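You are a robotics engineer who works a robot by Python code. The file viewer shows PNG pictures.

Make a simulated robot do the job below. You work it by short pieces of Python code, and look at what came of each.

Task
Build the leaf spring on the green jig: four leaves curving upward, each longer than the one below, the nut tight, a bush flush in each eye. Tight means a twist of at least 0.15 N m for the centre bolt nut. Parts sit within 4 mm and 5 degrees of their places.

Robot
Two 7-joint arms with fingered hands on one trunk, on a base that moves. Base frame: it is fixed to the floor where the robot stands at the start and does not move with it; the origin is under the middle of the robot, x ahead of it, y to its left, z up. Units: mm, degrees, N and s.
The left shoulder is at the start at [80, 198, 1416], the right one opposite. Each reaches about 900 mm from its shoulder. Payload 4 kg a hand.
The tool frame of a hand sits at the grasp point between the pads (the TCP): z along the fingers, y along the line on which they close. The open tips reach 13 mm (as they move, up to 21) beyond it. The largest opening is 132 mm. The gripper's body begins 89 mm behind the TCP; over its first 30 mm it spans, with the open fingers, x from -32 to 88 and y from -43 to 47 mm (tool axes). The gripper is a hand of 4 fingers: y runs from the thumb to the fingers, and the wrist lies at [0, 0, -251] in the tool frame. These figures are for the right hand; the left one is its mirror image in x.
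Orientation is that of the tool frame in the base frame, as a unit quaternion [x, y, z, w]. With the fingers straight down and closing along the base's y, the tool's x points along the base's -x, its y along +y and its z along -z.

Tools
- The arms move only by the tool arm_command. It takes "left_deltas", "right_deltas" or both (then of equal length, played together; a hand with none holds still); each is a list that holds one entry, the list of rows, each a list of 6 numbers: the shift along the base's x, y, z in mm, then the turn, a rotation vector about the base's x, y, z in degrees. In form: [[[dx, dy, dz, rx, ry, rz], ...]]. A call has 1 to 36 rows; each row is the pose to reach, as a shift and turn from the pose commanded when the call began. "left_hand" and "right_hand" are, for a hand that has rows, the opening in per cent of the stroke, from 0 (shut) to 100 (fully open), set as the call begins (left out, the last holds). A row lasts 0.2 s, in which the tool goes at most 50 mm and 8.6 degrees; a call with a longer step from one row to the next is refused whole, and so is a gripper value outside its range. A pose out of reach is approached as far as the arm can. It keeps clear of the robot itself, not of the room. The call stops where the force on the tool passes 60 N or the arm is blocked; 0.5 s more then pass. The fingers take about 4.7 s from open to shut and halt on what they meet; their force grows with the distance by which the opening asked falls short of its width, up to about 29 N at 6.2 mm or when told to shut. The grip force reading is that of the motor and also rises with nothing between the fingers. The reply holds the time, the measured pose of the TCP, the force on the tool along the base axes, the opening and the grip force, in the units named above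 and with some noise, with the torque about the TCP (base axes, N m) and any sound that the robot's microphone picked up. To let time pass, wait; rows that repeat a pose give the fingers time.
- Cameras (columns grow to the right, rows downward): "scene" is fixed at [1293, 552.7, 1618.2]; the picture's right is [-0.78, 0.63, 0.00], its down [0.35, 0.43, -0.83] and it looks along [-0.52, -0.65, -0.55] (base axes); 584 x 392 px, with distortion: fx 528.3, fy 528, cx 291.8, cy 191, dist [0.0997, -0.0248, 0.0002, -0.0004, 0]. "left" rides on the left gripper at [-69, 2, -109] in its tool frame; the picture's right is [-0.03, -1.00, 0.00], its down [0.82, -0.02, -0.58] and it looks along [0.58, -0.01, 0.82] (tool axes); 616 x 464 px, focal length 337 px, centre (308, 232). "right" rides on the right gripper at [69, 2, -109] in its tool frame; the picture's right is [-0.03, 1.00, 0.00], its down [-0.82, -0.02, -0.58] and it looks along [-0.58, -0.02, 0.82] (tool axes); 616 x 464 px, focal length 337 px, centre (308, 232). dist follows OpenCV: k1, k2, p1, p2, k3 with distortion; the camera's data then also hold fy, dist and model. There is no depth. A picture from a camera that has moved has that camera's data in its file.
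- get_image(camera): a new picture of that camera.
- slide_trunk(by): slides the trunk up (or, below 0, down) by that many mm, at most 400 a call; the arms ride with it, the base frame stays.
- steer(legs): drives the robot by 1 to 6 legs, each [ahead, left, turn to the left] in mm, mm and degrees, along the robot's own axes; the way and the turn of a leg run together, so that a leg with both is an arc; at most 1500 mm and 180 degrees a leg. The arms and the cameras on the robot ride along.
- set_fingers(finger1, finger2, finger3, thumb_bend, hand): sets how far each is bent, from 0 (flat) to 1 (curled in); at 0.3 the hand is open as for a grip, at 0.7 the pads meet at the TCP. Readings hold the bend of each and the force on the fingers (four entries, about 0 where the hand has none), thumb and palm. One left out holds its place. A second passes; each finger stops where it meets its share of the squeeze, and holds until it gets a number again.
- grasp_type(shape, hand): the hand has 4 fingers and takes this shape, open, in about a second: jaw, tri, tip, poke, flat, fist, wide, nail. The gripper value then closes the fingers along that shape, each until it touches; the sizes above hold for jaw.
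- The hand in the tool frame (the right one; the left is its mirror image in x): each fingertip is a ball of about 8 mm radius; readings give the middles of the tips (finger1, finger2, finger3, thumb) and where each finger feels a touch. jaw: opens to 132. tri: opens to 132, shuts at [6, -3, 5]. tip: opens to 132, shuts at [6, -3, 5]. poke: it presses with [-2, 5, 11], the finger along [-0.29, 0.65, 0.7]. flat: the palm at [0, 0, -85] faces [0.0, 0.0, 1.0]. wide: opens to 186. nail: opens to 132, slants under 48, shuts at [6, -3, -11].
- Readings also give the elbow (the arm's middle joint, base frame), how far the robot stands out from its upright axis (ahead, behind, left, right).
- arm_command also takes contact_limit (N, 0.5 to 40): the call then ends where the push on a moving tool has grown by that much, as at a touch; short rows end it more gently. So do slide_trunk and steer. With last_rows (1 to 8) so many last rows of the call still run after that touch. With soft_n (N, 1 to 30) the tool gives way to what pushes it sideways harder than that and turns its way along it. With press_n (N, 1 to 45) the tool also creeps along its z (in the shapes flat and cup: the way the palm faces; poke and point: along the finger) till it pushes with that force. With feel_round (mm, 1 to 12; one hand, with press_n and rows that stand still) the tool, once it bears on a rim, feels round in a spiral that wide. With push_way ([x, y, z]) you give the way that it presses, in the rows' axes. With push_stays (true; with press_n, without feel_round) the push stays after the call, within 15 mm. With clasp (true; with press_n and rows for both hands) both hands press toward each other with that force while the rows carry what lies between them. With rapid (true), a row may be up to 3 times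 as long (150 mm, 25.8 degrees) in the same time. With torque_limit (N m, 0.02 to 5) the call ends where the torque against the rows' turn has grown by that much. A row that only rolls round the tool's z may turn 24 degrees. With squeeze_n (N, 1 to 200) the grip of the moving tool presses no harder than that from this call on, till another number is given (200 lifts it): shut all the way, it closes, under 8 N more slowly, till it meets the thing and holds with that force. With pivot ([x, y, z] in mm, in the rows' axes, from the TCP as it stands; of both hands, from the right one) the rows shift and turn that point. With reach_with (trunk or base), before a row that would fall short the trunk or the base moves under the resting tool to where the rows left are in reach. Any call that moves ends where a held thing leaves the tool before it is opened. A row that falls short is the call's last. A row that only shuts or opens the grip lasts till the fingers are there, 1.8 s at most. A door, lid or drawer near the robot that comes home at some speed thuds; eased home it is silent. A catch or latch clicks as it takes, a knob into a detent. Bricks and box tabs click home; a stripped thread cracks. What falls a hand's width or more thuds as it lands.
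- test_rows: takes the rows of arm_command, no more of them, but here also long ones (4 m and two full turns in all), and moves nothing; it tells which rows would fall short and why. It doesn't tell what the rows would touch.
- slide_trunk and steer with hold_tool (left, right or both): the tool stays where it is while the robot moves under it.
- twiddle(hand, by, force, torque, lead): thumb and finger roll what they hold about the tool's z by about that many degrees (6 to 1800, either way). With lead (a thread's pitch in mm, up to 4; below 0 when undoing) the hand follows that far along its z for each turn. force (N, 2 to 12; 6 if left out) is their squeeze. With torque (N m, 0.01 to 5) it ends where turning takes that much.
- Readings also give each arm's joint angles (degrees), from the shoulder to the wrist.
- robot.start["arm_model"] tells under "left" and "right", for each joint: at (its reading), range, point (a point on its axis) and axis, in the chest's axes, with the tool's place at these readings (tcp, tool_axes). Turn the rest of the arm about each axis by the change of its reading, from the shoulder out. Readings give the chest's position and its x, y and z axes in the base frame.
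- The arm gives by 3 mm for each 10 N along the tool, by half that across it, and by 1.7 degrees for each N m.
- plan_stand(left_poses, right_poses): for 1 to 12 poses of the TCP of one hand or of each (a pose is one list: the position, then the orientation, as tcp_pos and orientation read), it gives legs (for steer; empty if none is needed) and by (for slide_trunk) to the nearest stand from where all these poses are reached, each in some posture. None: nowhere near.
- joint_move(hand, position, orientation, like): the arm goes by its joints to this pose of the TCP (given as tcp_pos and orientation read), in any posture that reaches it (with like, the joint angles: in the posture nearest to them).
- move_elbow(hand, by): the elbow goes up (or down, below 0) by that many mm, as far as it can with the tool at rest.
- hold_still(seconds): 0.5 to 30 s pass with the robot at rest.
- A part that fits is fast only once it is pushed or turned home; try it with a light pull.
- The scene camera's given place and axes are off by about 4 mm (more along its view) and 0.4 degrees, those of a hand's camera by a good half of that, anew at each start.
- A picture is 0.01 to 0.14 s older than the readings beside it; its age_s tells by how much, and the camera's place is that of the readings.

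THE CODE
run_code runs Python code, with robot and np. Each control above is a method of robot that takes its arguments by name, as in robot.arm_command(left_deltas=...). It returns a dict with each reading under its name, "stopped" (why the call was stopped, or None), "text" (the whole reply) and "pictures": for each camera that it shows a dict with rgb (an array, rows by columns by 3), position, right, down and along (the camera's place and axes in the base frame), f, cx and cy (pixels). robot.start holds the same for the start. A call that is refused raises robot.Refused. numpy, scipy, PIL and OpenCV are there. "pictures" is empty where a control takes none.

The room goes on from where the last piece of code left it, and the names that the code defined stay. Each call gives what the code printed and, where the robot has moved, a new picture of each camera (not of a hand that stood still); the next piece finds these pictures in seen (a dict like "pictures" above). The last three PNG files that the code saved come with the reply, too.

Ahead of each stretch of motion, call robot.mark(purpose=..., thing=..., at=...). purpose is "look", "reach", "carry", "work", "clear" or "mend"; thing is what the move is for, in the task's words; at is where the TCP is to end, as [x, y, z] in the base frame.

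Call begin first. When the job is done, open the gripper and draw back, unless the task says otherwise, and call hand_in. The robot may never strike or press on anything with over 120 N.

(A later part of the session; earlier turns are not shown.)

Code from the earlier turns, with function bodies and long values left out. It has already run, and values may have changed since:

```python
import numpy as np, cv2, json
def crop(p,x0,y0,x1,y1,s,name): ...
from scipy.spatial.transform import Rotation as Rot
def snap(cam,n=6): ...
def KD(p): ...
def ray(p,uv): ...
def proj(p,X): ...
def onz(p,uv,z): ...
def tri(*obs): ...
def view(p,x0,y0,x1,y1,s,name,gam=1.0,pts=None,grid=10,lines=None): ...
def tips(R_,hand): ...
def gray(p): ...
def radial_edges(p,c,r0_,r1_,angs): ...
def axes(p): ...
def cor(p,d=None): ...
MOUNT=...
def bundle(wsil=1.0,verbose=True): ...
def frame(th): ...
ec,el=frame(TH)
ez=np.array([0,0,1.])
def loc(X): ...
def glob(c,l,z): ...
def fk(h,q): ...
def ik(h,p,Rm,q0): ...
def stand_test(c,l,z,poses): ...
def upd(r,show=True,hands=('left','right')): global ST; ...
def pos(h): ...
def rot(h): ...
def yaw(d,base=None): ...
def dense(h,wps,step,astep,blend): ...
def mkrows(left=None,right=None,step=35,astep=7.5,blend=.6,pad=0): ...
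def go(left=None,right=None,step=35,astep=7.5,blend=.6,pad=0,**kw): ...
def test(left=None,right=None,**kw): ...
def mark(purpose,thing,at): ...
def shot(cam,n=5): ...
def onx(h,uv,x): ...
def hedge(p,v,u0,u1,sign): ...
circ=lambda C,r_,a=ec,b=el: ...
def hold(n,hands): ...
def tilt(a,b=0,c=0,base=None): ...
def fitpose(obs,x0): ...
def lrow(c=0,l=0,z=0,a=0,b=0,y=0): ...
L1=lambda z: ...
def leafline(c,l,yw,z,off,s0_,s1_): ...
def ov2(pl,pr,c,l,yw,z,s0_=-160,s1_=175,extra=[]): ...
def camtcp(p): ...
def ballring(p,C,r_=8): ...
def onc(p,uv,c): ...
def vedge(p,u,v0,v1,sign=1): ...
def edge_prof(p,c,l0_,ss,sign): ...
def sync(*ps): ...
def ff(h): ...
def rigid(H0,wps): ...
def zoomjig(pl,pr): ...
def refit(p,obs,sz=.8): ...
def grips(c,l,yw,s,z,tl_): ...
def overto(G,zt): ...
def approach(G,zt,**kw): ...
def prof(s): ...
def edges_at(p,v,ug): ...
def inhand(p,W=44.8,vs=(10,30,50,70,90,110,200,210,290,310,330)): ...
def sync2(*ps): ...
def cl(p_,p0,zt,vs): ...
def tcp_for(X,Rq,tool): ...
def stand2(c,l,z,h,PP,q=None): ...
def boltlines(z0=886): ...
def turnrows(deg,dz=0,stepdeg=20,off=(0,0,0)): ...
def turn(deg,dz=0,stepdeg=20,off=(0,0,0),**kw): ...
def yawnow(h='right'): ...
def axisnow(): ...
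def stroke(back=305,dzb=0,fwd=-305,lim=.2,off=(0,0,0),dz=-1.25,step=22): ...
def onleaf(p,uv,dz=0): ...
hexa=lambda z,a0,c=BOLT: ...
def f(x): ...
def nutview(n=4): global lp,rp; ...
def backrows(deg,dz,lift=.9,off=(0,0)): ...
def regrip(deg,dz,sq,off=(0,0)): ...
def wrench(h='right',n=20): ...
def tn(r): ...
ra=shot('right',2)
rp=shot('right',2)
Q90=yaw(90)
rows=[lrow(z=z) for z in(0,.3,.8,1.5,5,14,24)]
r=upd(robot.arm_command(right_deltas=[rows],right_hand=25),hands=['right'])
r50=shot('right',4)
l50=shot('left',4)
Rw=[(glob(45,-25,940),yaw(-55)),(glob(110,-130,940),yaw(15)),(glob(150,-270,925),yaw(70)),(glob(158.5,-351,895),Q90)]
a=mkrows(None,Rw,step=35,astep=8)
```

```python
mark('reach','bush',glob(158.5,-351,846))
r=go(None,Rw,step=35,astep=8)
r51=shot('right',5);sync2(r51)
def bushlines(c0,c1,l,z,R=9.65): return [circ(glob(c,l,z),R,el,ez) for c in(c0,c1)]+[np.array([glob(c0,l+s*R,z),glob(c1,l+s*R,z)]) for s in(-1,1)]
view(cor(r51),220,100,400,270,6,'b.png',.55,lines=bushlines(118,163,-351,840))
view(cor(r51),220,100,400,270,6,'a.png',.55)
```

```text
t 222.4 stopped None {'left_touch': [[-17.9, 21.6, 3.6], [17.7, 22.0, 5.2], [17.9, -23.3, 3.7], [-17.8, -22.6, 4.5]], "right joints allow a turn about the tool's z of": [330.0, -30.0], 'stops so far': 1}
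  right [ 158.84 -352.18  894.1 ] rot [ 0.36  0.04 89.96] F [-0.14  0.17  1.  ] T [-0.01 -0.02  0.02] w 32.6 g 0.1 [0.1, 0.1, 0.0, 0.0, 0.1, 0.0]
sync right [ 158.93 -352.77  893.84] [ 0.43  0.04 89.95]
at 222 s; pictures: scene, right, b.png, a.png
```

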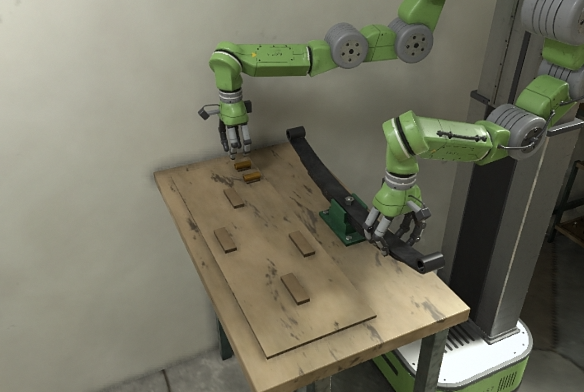

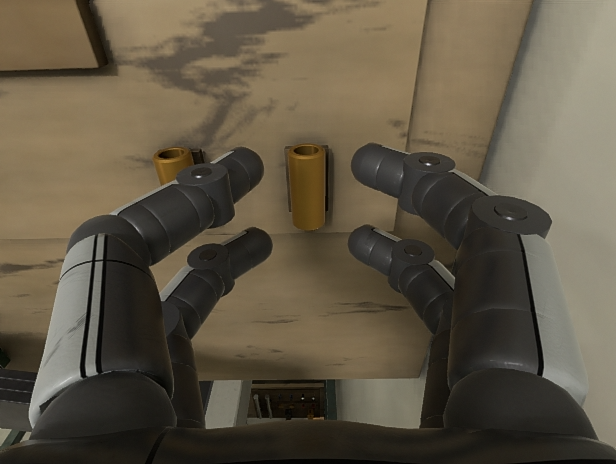

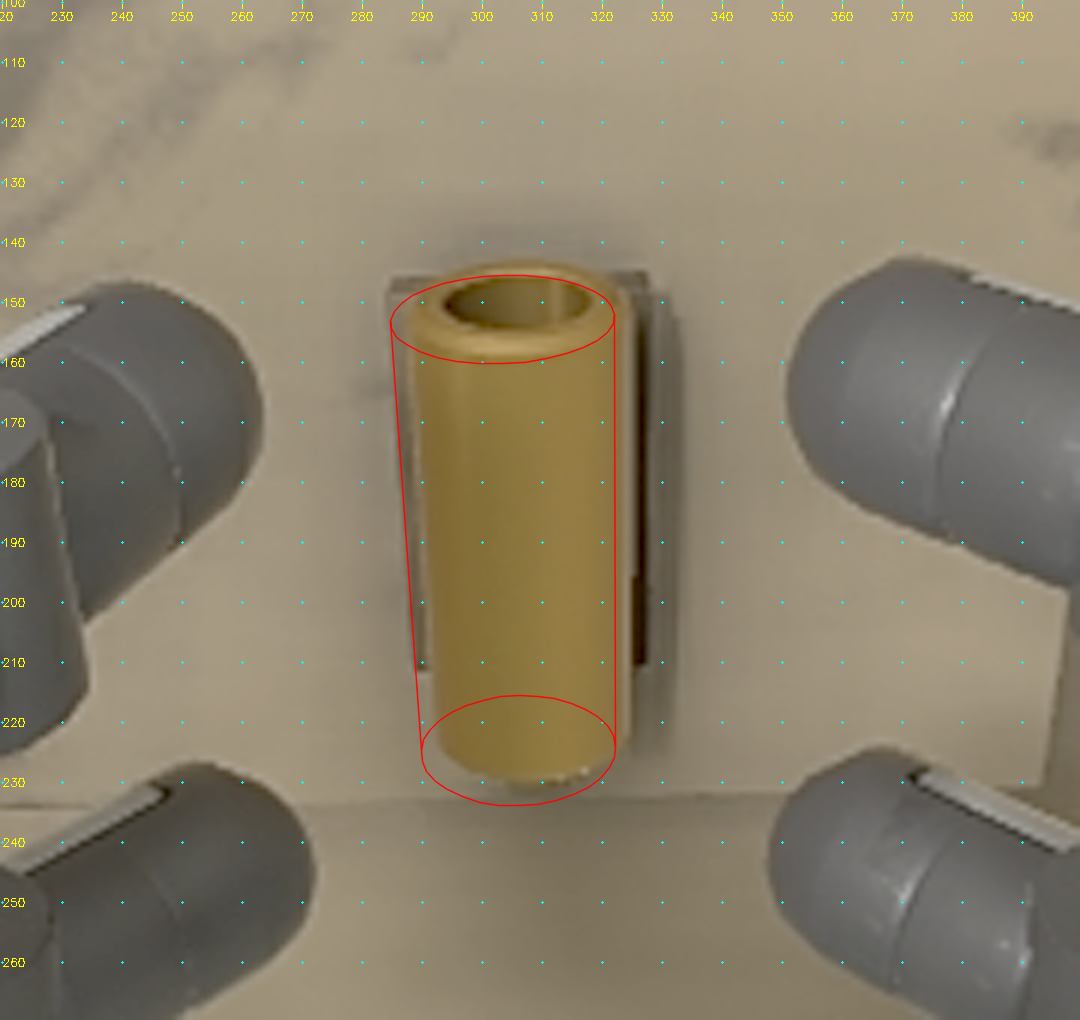

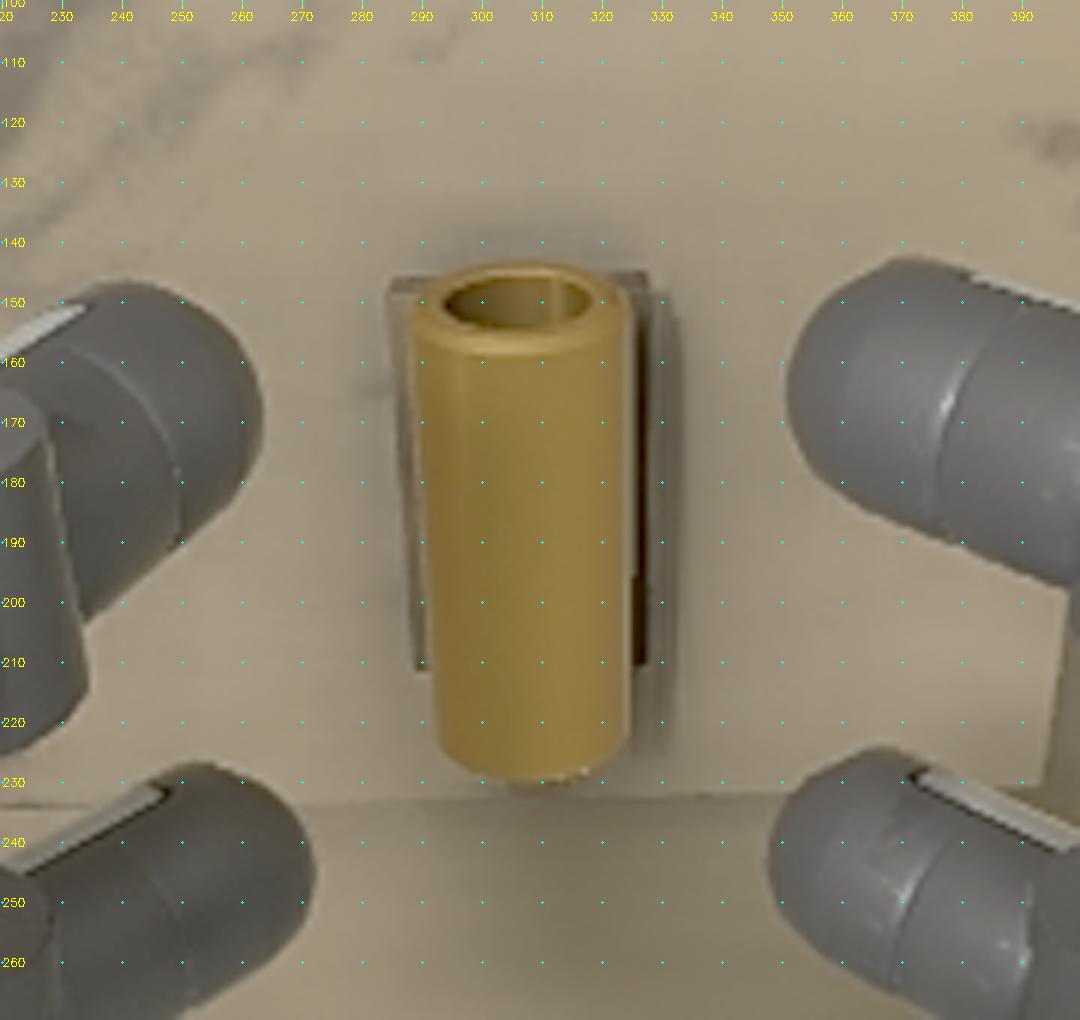

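```python
r=go(None,[(glob(160,-352.4,862),Q90)],step=14)
r52=shot('right',5);sync2(r52)
view(cor(r52),220,110,400,280,6,'b.png',.55,lines=bushlines(119.3,164.5,-352.4,840))
view(cor(r52),260,150,360,265,9,'a.png',.55,grid=5)
view(cor(r51),260,130,360,245,9,'c.png',.55,grid=5)
```

```text
t 223.7 stopped None {'left_touch': [[-18.5, 21.9, 3.7], [18.0, 21.9, 4.4], [17.9, -22.9, 4.1], [-19.6, -22.8, 4.1]], "right joints allow a turn about the tool's z of": [320.0, -30.0], 'stops so far': 1}
  right [ 157.88 -353.33  863.9 ] rot [-0.28  0.06 89.85] F [ 0.48 -0.3  -0.6 ] T [ 0.03 -0.    0.02] w 32.6 g 0.1 [0.1, 0.0, 0.0, 0.1, 0.1, 0.1]
sync right [ 157.4  -352.46  862.94] [-0.22  0.08 89.85]
at 224 s; pictures: scene, right, b.png, a.png, c.png
```

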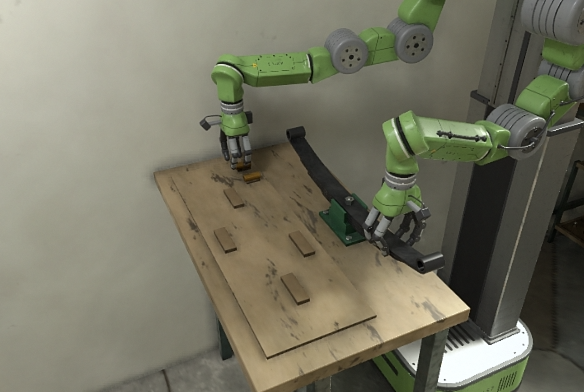

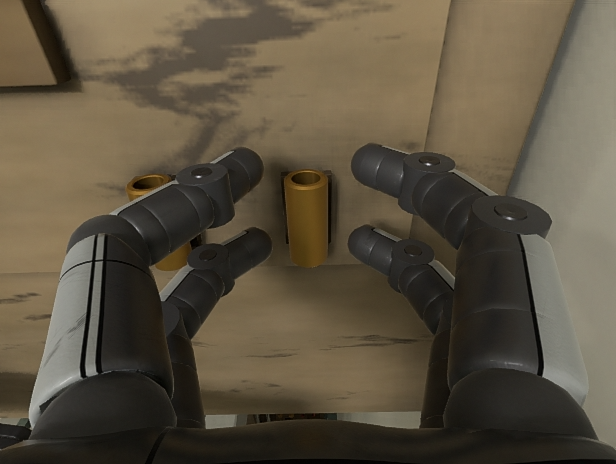

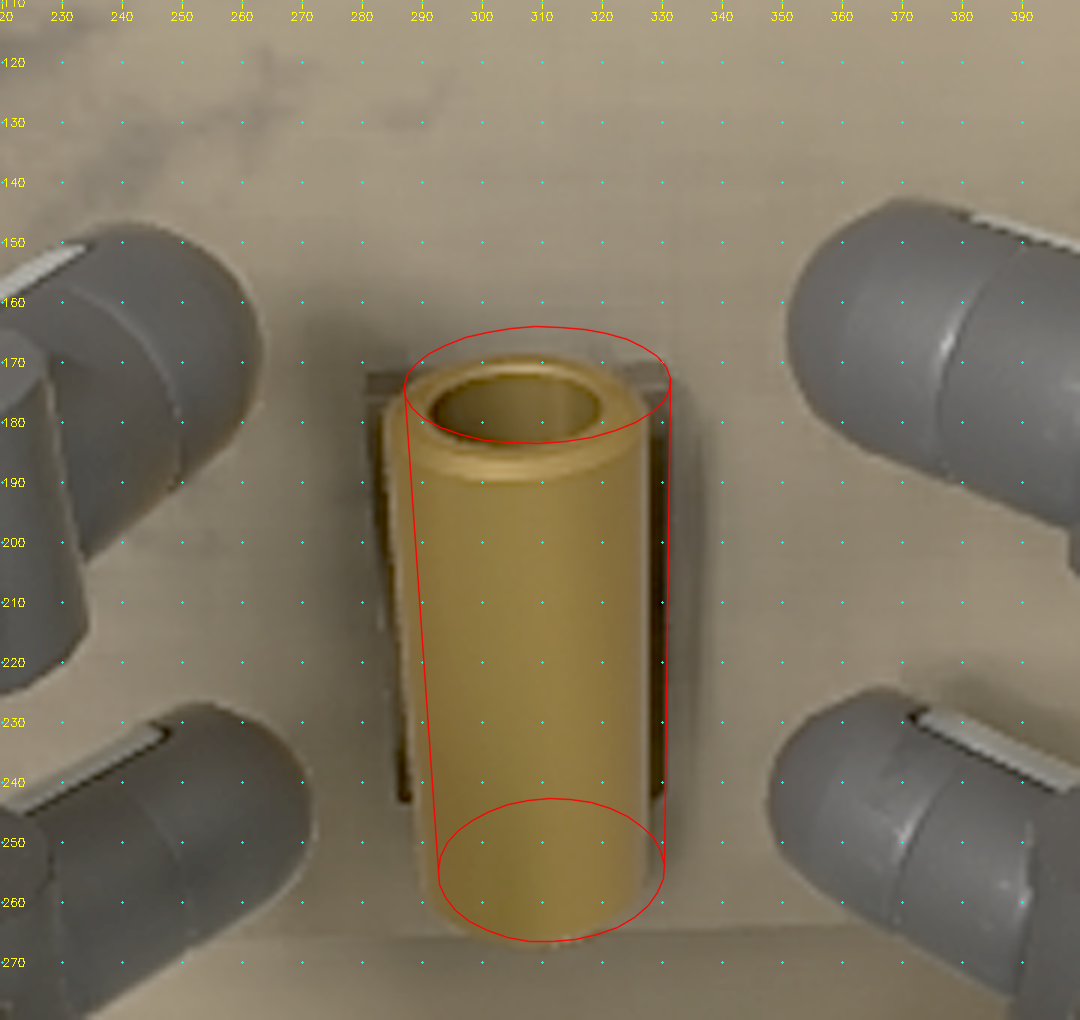

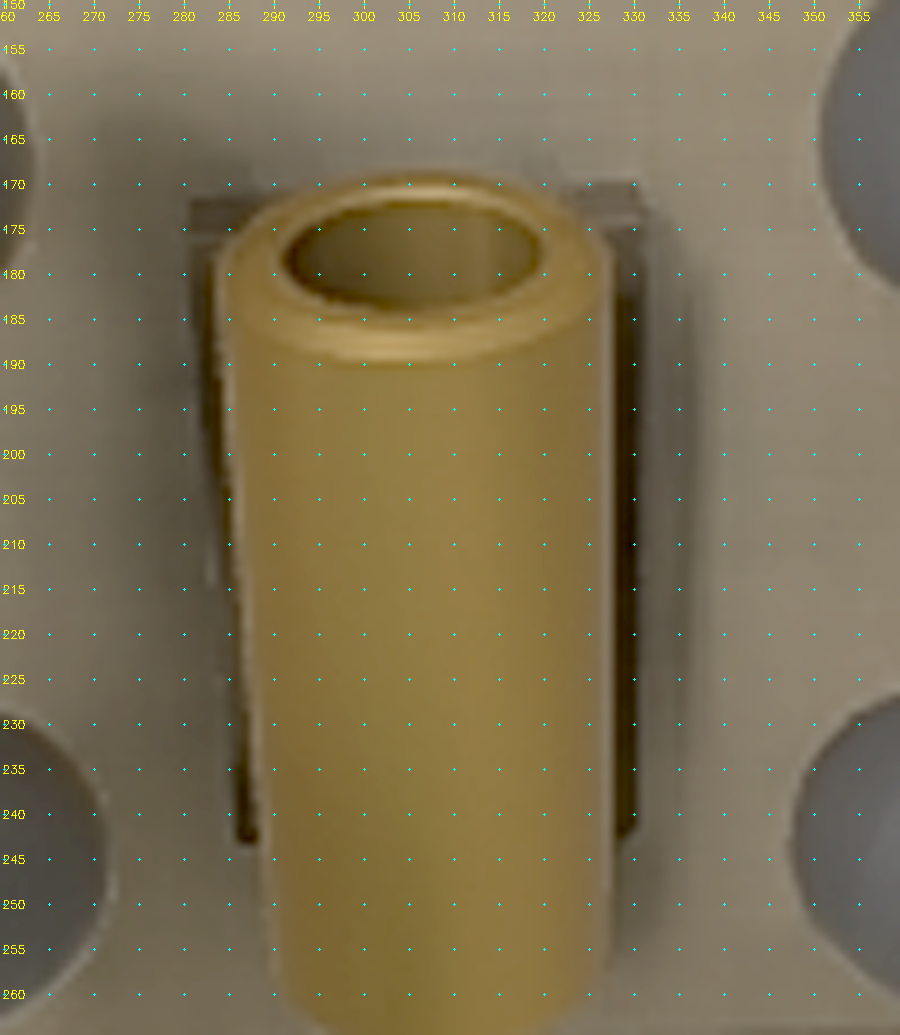

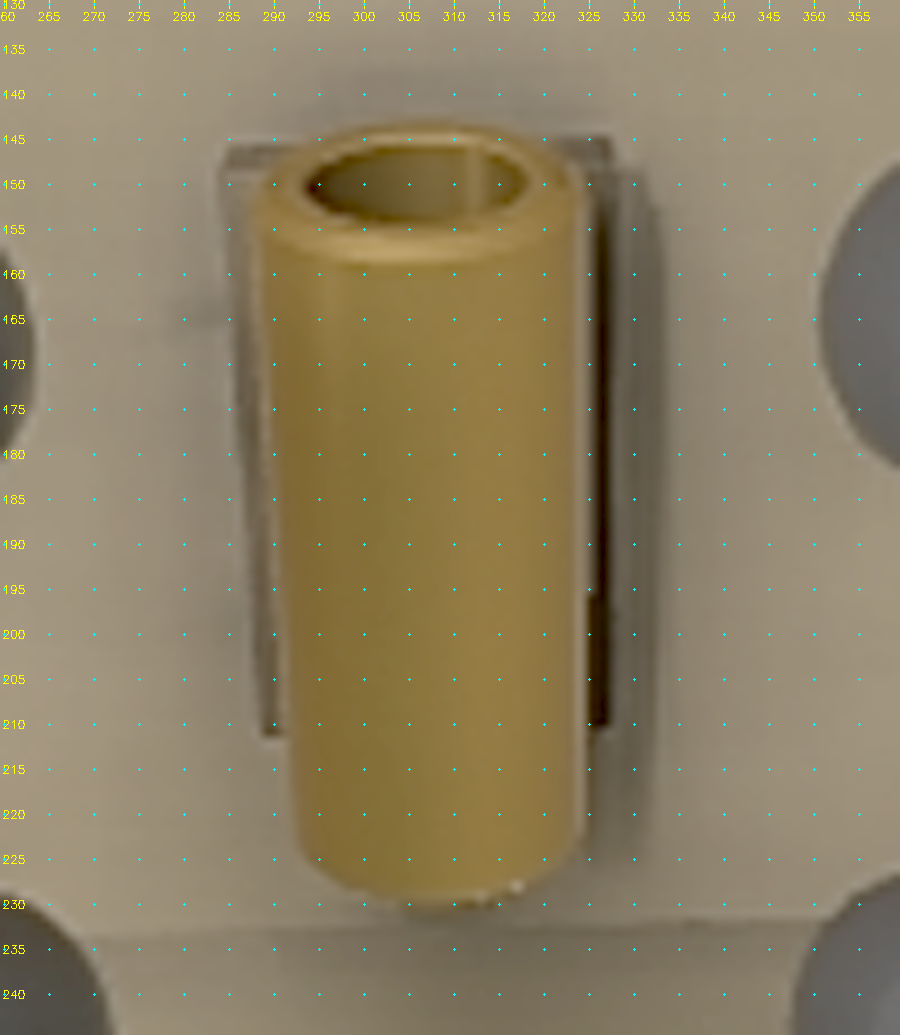

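```python
M=cor(MOUNT['right']);print({k:M[k] for k in M if k!='rgb'})
ex_,ey_,ez_=np.eye(3)
def tz(uv,z): return onz(M,uv,z)
for z in(21,23,25,27):
    c=tz((305.5,177.8),z);a=tz((284,180),z);b=tz((327.6,179),z);R=np.linalg.norm(a-b)/2
    fr=tz((308.5,267),z-R);idd=np.linalg.norm(tz((291,178.3),z)-tz((319.9,177.5),z))
    z1=z+32.5
    c1=tz((305.9,150),z1);R1=np.linalg.norm(tz((287.8,152),z1)-tz((324.6,151),z1))/2;fr1=tz((308.5,230.3),z1-R1)
    print(z,c,2*R,idd,fr,c[0]-fr[0]+1.2,'|',c1,2*R1,fr1,c1[0]-fr1[0]+1.2)
# rails
for z in (31,33,35,37):
    print(z,tz((280.7,171.7),z),tz((330.3,170),z),tz((286,243),z-3),tz((330,242),z-3),'|',tz((284.7,145.7),z+32.5),tz((327.5,144.6),z+32.5),tz((289,211.3),z+29.5))
```

```text
{'position': array([  71.7 ,    1.54, -112.28]), 'right': array([-0.03,  1.  , -0.  ]), 'down': array([-0.81, -0.02, -0.58]), 'along': array([-0.58, -0.01,  0.81]), 'f': 337.2, 'cx': 308.0, 'cy': 232.0, 'cam': 'right'}
21 [ 5.87 -0.85 21.  ] 19.046965514444345 12.589028219736303 [-37.22  -0.64  11.48] 44.29055937034529 | [ 5.56 -0.75 53.5 ] 18.988419677290295 [-38.29  -0.53  44.01] 45.04832160059898
23 [ 4.88 -0.88 23.  ] 19.332783786730168 12.777938851867907 [-38.85  -0.67  13.33] 44.937175190682765 | [ 4.76 -0.78 55.5 ] 19.217499070999523 [-39.62  -0.56  45.89] 45.5773149080013
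25 [ 3.9  -0.92 25.  ] 19.618602059015988 12.966849483999507 [-40.49  -0.71  15.19] 45.583791011020224 | [ 3.96 -0.81 57.5 ] 19.44657846470876 [-40.95  -0.58  47.78] 46.10630821540357
27 [ 2.91 -0.95 27.  ] 19.90442033130181 13.155760116131107 [-42.12  -0.74  17.05] 46.2304068313577 | [ 3.16 -0.83 59.5 ] 19.675657858417992 [-42.27  -0.61  49.66] 46.63530152280589
31 [  4.35 -12.4   31.  ] [ 4.59 10.53 31.  ] [-34.82 -12.28  28.  ] [-34.8   10.71  28.  ] | [  4.31 -12.29  63.5 ] [ 4.31 10.86 63.5 ] [-35.58 -12.15  60.5 ]
33 [  3.41 -12.59  33.  ] [ 3.65 10.65 33.  ] [-36.34 -12.47  30.  ] [-36.32  10.84  30.  ] | [  3.54 -12.44  65.5 ] [ 3.54 10.97 65.5 ] [-36.83 -12.31  62.5 ]
35 [  2.47 -12.79  35.  ] [ 2.71 10.78 35.  ] [-37.85 -12.67  32.  ] [-37.83  10.97  32.  ] | [  2.77 -12.6   67.5 ] [ 2.77 11.08 67.5 ] [-38.07 -12.47  64.5 ]
37 [  1.53 -12.98  37.  ] [ 1.78 10.9  37.  ] [-39.37 -12.87  34.  ] [-39.35  11.1   34.  ] | [  2.01 -12.76  69.5 ] [ 2.01 11.18 69.5 ] [-39.31 -12.63  66.5 ]
at 224 s; pictures: none, as the robot has not moved
```

```python
rows=[lrow(2,.5,-4),lrow(3.5,.85,-8),lrow(3.8,.85,-11.5),lrow(3.8,.85,-14),lrow(3.8,.85,-15.7),lrow(3.8,.85,-17)]
r=upd(robot.arm_command(right_deltas=[rows],contact_limit=2),hands=['right'])
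r53=shot('right',3)
def toolbush(x1,y,z,R=9.55,L=45): return [circ(np.array([x,y,z]),R,ey_,ez_) for x in(x1-1.2,x1-L+1.2)]+[np.array([[x1-1.2,y+s*R,z],[x1-L+1.2,y+s*R,z]]) for s in(-1,1)]+[circ(np.array([x1,y,z]),6.3,ey_,ez_)]
view(M|{'rgb':r53['rgb']},240,170,380,310,7,'a.png',.55,lines=toolbush(1.5,0,5))
```

```text
t 225.3 stopped None {'left_touch': [[-18.2, 22.3, 3.7], [17.9, 21.5, 4.8], [18.6, -23.3, 4.3], [-17.8, -23.6, 4.2]], "right joints allow a turn about the tool's z of": [320.0, -40.0], 'stops so far': 1}
  right [ 163.24 -351.23  845.5 ] rot [-0.28  0.06 89.85] F [ 0.07 -0.29  0.5 ] T [-0.03  0.04  0.  ] w 32.6 g 0.1 [0.1, 0.0, 0.0, 0.1, 0.0, 0.0]
at 225 s; pictures: scene, right, a.png
```

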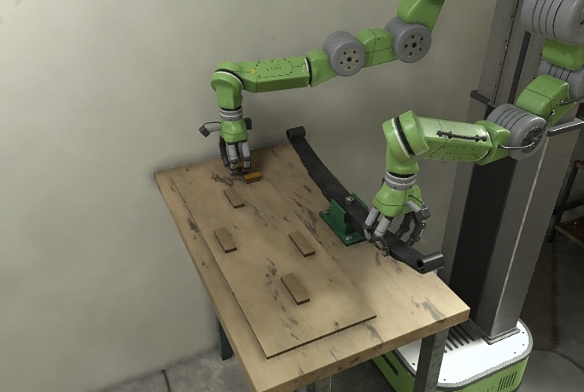

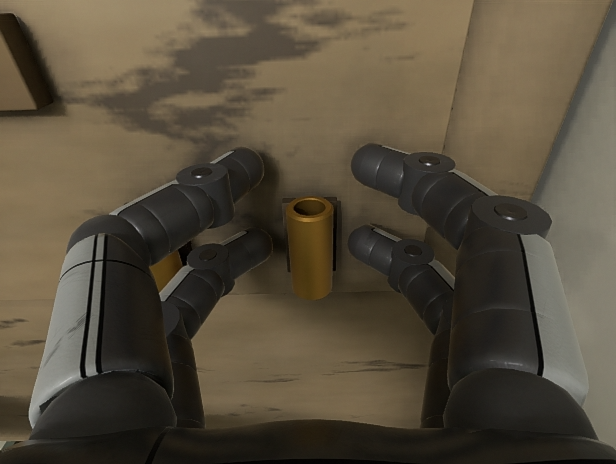

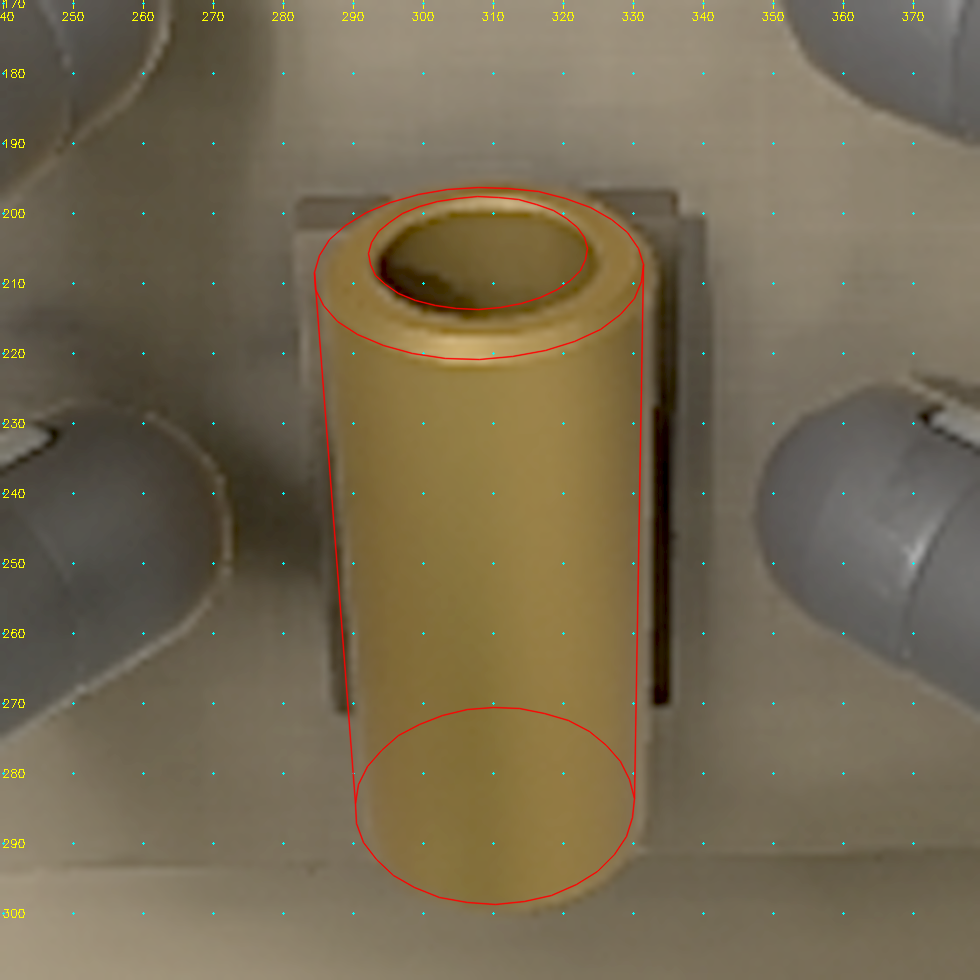

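```python
r=upd(robot.set_fingers(hand='right',finger2=.8,finger3=.8,finger1=.695,thumb_bend=.695),hands=['right']);print(r['right_fingertips'])
r54=shot('right',3);view(M|{'rgb':r54['rgb']},240,140,380,310,6,'a.png',.55,lines=toolbush(1.0,0.5,5))
if min(ff('right')[1:3])>5:
    mark('carry','bush',glob(52,-294,938))
    r=upd(robot.arm_command(right_deltas=[[lrow(z=z) for z in(3,10,20,26)]]),hands=['right']);print(r['right_fingertips'])
    r55=shot('right',3);view(M|{'rgb':r55['rgb']},240,140,380,310,6,'b.png',.55,lines=toolbush(1.0,0.5,5))
```

```text
t 226.2 stopped None {'left_mean force': [1.3, 3.81, 0.09], 'left_touch': [[-17.9, 21.7, 3.5], [17.3, 21.5, 4.4], [18.0, -23.5, 3.4], [-18.9, -23.2, 4.3]], 'right_mean force': [0.04, -0.05, -0.03], 'right_touch': [None, [-17.7, 10.0, 4.2], [-17.7, -10.7, 3.8], None], 'stops so far': 1}
  right [ 163.38 -351.4   845.2 ] rot [-0.28  0.06 89.85] F [ 0.26 -0.66  0.  ] T [0.   0.   0.02] w 4.4 g 8.3 [0.0, 8.1, 8.2, 0.1, 0.0, 0.0]
[[18.3, 10.4, 5.2], [-18.1, 15.6, 3.2], [-18.5, -14.5, 2.7], [17.9, -10.2, 5.7]]
t 227.3 stopped None {'left_touch': [[-18.0, 22.3, 3.1], [17.6, 22.6, 4.6], [17.8, -23.5, 4.0], [-19.4, -22.5, 4.3]], 'right_touch': [None, [-18.5, 9.5, 4.3], [-18.2, -9.7, 4.1], None], "right joints allow a turn about the tool's z of": [320.0, -30.0], 'stops so far': 1}
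  right [ 163.42 -350.68  870.9 ] rot [-0.26 -0.12 89.85] F [ 0.85 -0.11 -0.9 ] T [-0.03  0.03 -0.02] w 4.3 g 8.4 [0.1, 8.1, 8.1, 0.0, 0.0, 0.1]
[[18.3, 10.4, 5.2], [-18.1, 15.6, 3.2], [-18.5, -14.5, 2.7], [17.9, -10.2, 5.7]]
at 227 s; pictures: scene, right, a.png, b.png
```

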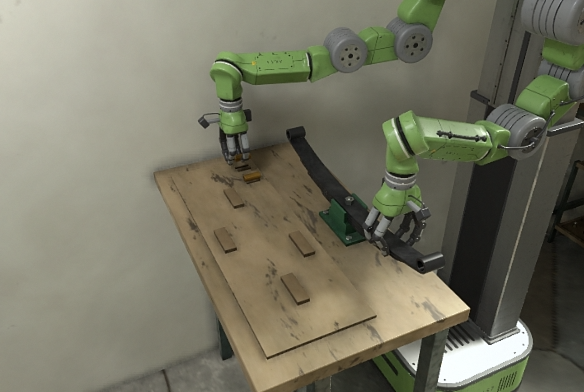

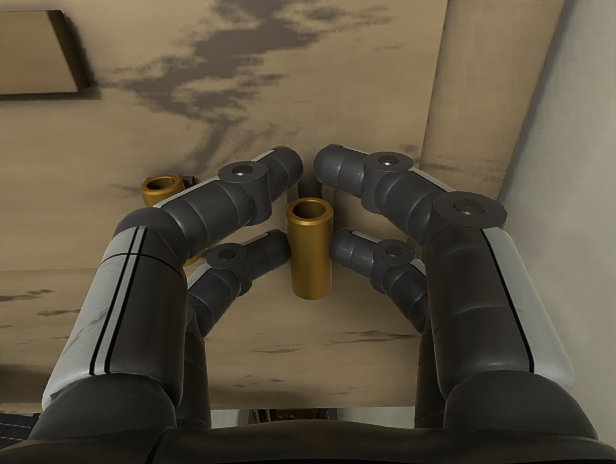

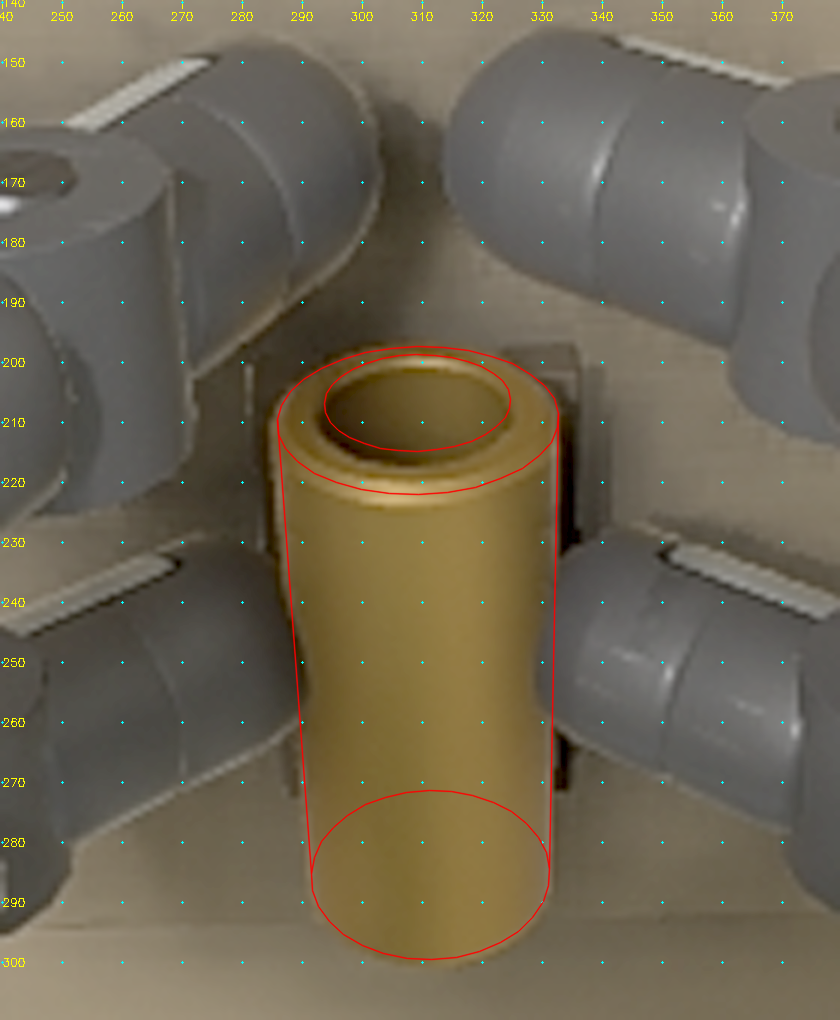

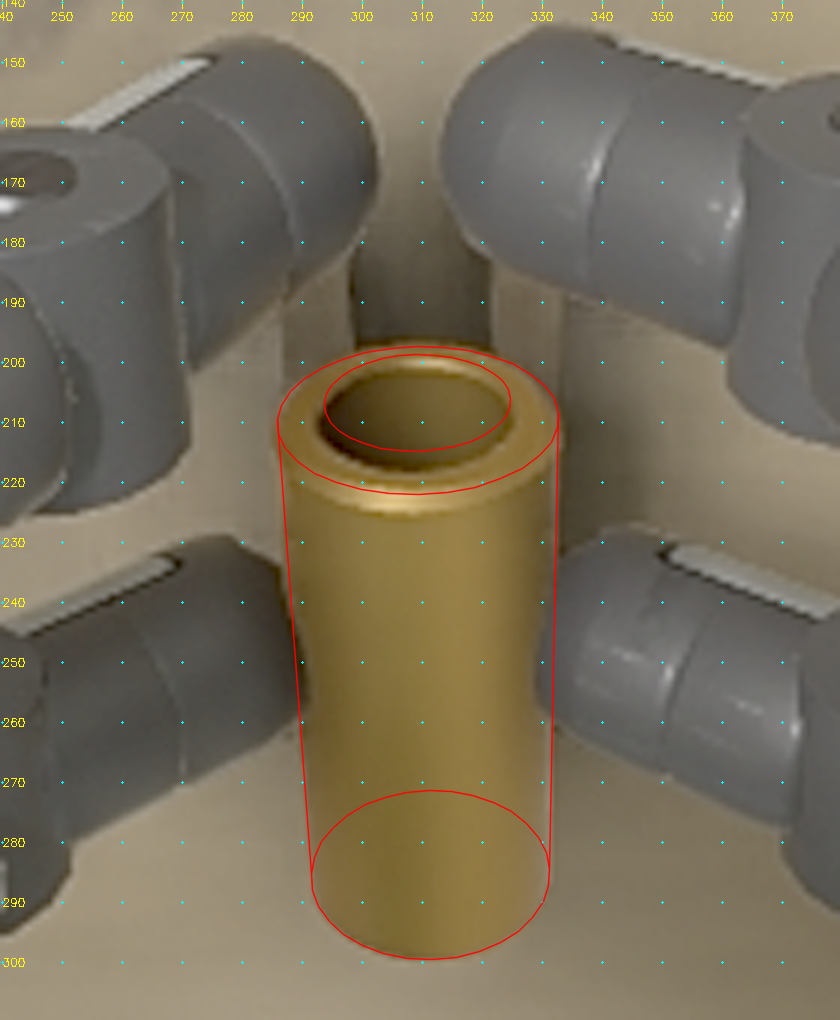

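```python
sync2(r55)
r=go(None,[(glob(140,-325,915),Q90),(glob(93,-294,938.5),Q90)],step=28)
r56=shot('right',5);s56=shot('scene',10);sync2(r56)
def eyelines(l,z,c0=-21.1,c1=23.7,Ro=16,Ri=9.75): return [circ(glob(c,l,z),R,el,ez) for c,R in((c1,Ro),(c1,Ri),(c0,Ro))]
view(cor(r56),250,190,370,370,6,'a.png',.5,lines=eyelines(-294,934))
view(M|{'rgb':r56['rgb']},250,190,370,370,6,'b.png',.45,lines=toolbush(1.0,0.5,5))
view(cor(s56),255,105,325,160,14,'c.png',.6,lines=eyelines(-294,934))
```

```text
sync right [ 163.68 -351.18  870.9 ] [-0.33 -0.07 89.86]
t 229.0 stopped None {'left_touch': [[-18.0, 21.5, 3.6], [18.3, 21.0, 4.1], [18.2, -23.1, 3.9], [-19.1, -22.9, 3.4]], 'right_touch': [None, [-17.6, 8.6, 4.0], [-17.3, -10.2, 3.8], None], "right joints allow a turn about the tool's z of": [340.0, -30.0], 'stops so far': 1}
  right [  93.28 -294.91  940.4 ] rot [-0.26 -0.12 89.85] F [ 0.11  0.85 -0.4 ] T [ 0.01 -0.02 -0.02] w 4.3 g 8.0 [0.0, 8.1, 8.1, 0.0, 0.1, 0.0]
sync right [  93.45 -294.15  939.76] [-0.22 -0.01 89.92]
at 229 s; pictures: scene, right, a.png, b.png, c.png
```

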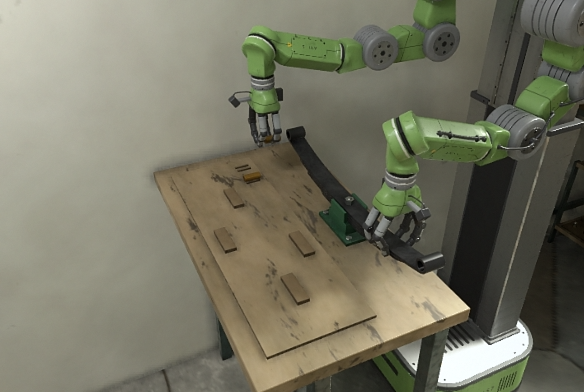

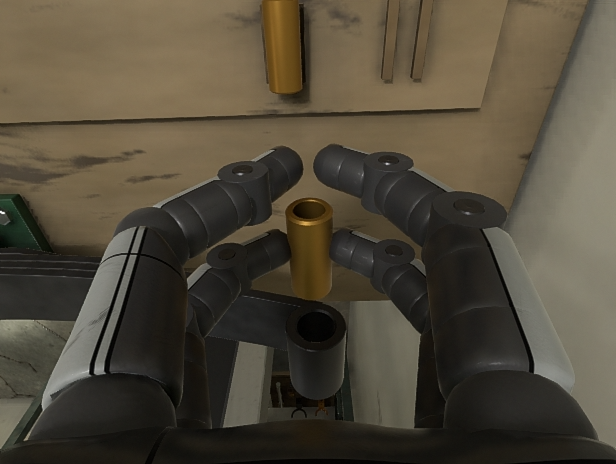

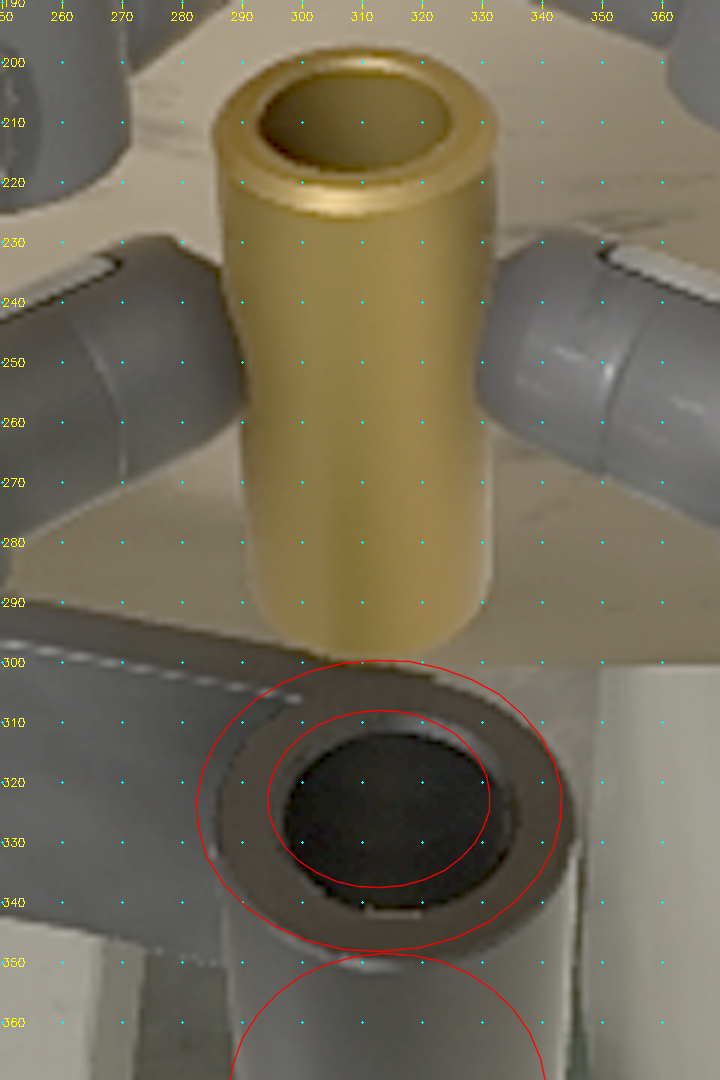

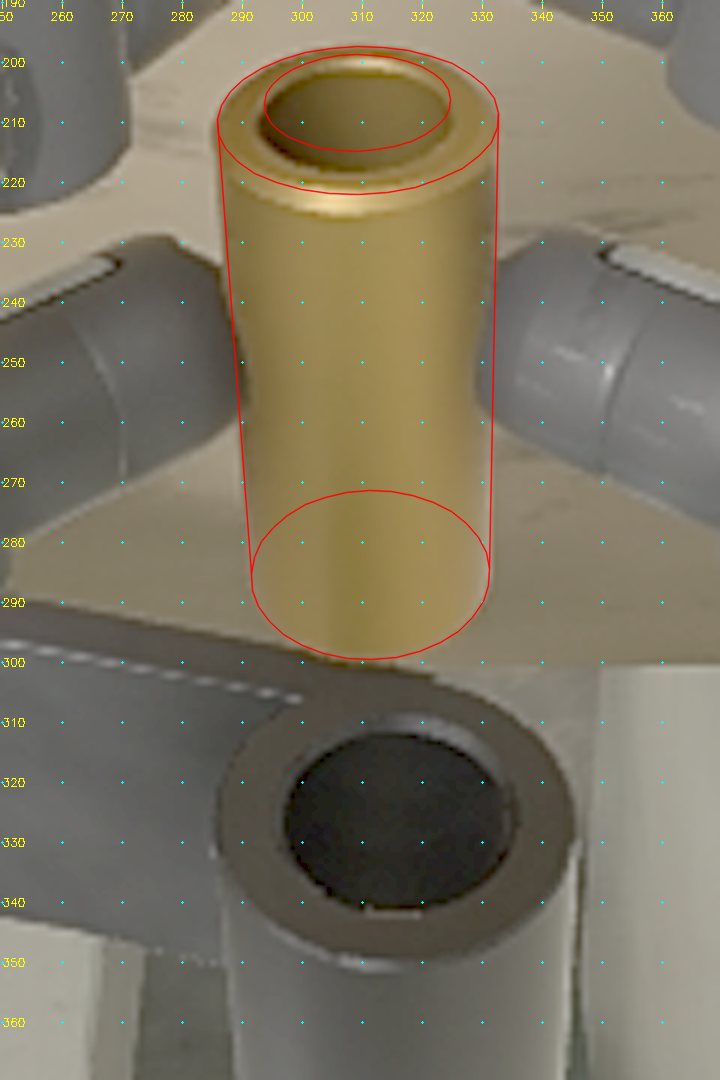

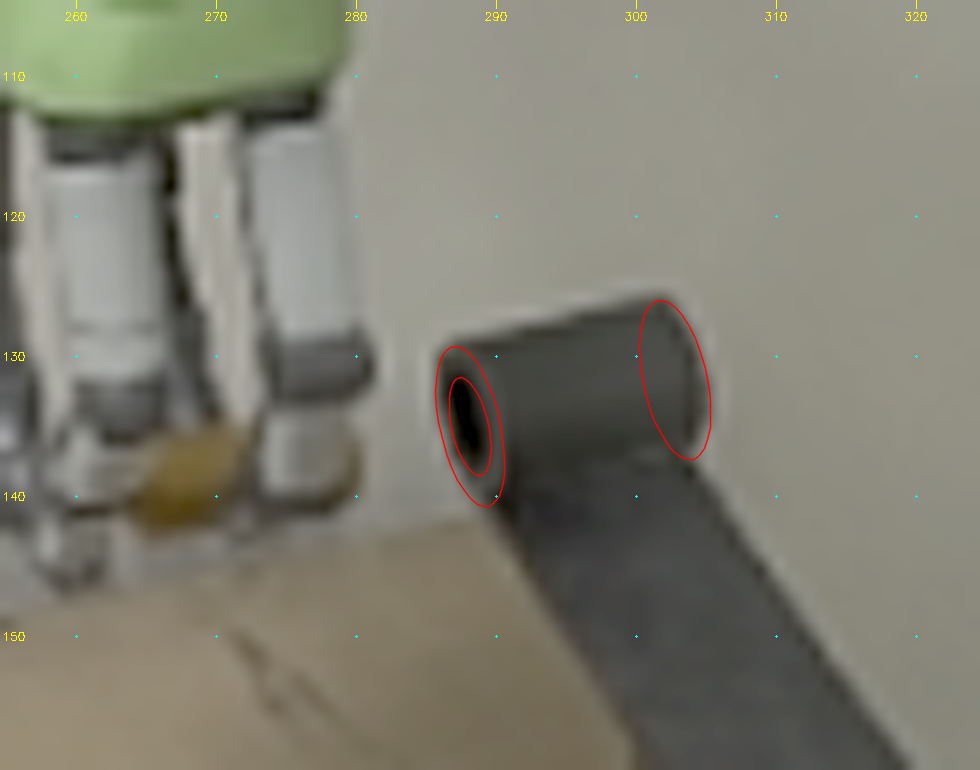

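```python
FE=np.array([-44,.4,5.3])
def mv(rows,pt=None,**kw):
    if pt is not None: kw['pivot']=[float(x) for x in rot('right').apply(pt)]
    return upd(robot.arm_command(right_deltas=[rows],**kw),hands=['right','left'])
print(np.stack([ec,el,ez])@rot('right').apply([0,-2.5,0]))
r=mv([lrow(-22*f,-1.7*g,.2*g,b=2.5*g) for f,g in((.25,.4),(.65,.9),(.9,1),(1,1))],FE)
r57=shot('right',5);sync2(r57)
def tooleye(x,y,z,pitch=0,Ro=16,Ri=11):
    Rp=Rot.from_euler('y',pitch,degrees=True);C=np.array([x,y,z]);a=Rp.apply(ex_);b=Rp.apply(ez_)
    return [circ(C,Ro,ey_,b),circ(C,Ri,ey_,b),circ(C-45*a,Ro,ey_,b)]
view(M|{'rgb':r56['rgb']},260,280,370,410,7,'a.png',.45,lines=tooleye(-72.2,2.1,5.1))
view(M|{'rgb':r57['rgb']},250,190,370,380,6,'b.png',.45,lines=tooleye(-50.2,.4,5.55,2.5))
view(M|{'rgb':r57['rgb']},250,190,370,380,6,'c.png',.45)
```

```text
[ 0.    2.5  -0.01]
t 230.1 stopped None {'left_touch': [[-18.0, 22.5, 4.0], [18.2, 22.1, 5.1], [18.2, -23.3, 4.4], [-19.9, -23.6, 4.1]], 'right_touch': [None, [-18.7, 9.3, 3.7], [-17.4, -10.1, 3.7], None], "right joints allow a turn about the tool's z of": [340.0, -20.0], 'stops so far': 1}
  right [  70.8  -296.77  937.9 ] rot [ 1.93  2.04 89.83] F [-0.03 -0.73 -1.3 ] T [-0.04 -0.01  0.  ] w 4.3 g 8.1 [0.0, 8.1, 8.1, 0.0, 0.0, 0.0]
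  left [  0.07 176.62 899.1 ] rot [ 0.09 -0.07 -0.09] F [1.01 1.37 0.1 ] T [-0.02 -0.01  0.02] w 42.5 g 9.8 [7.7, 7.2, 8.6, 0.0, 6.9, 0.0]
sync right [  71.06 -296.85  937.73] [ 1.81  2.19 89.79]
at 230 s; pictures: scene, right, a.png, b.png, c.png
```

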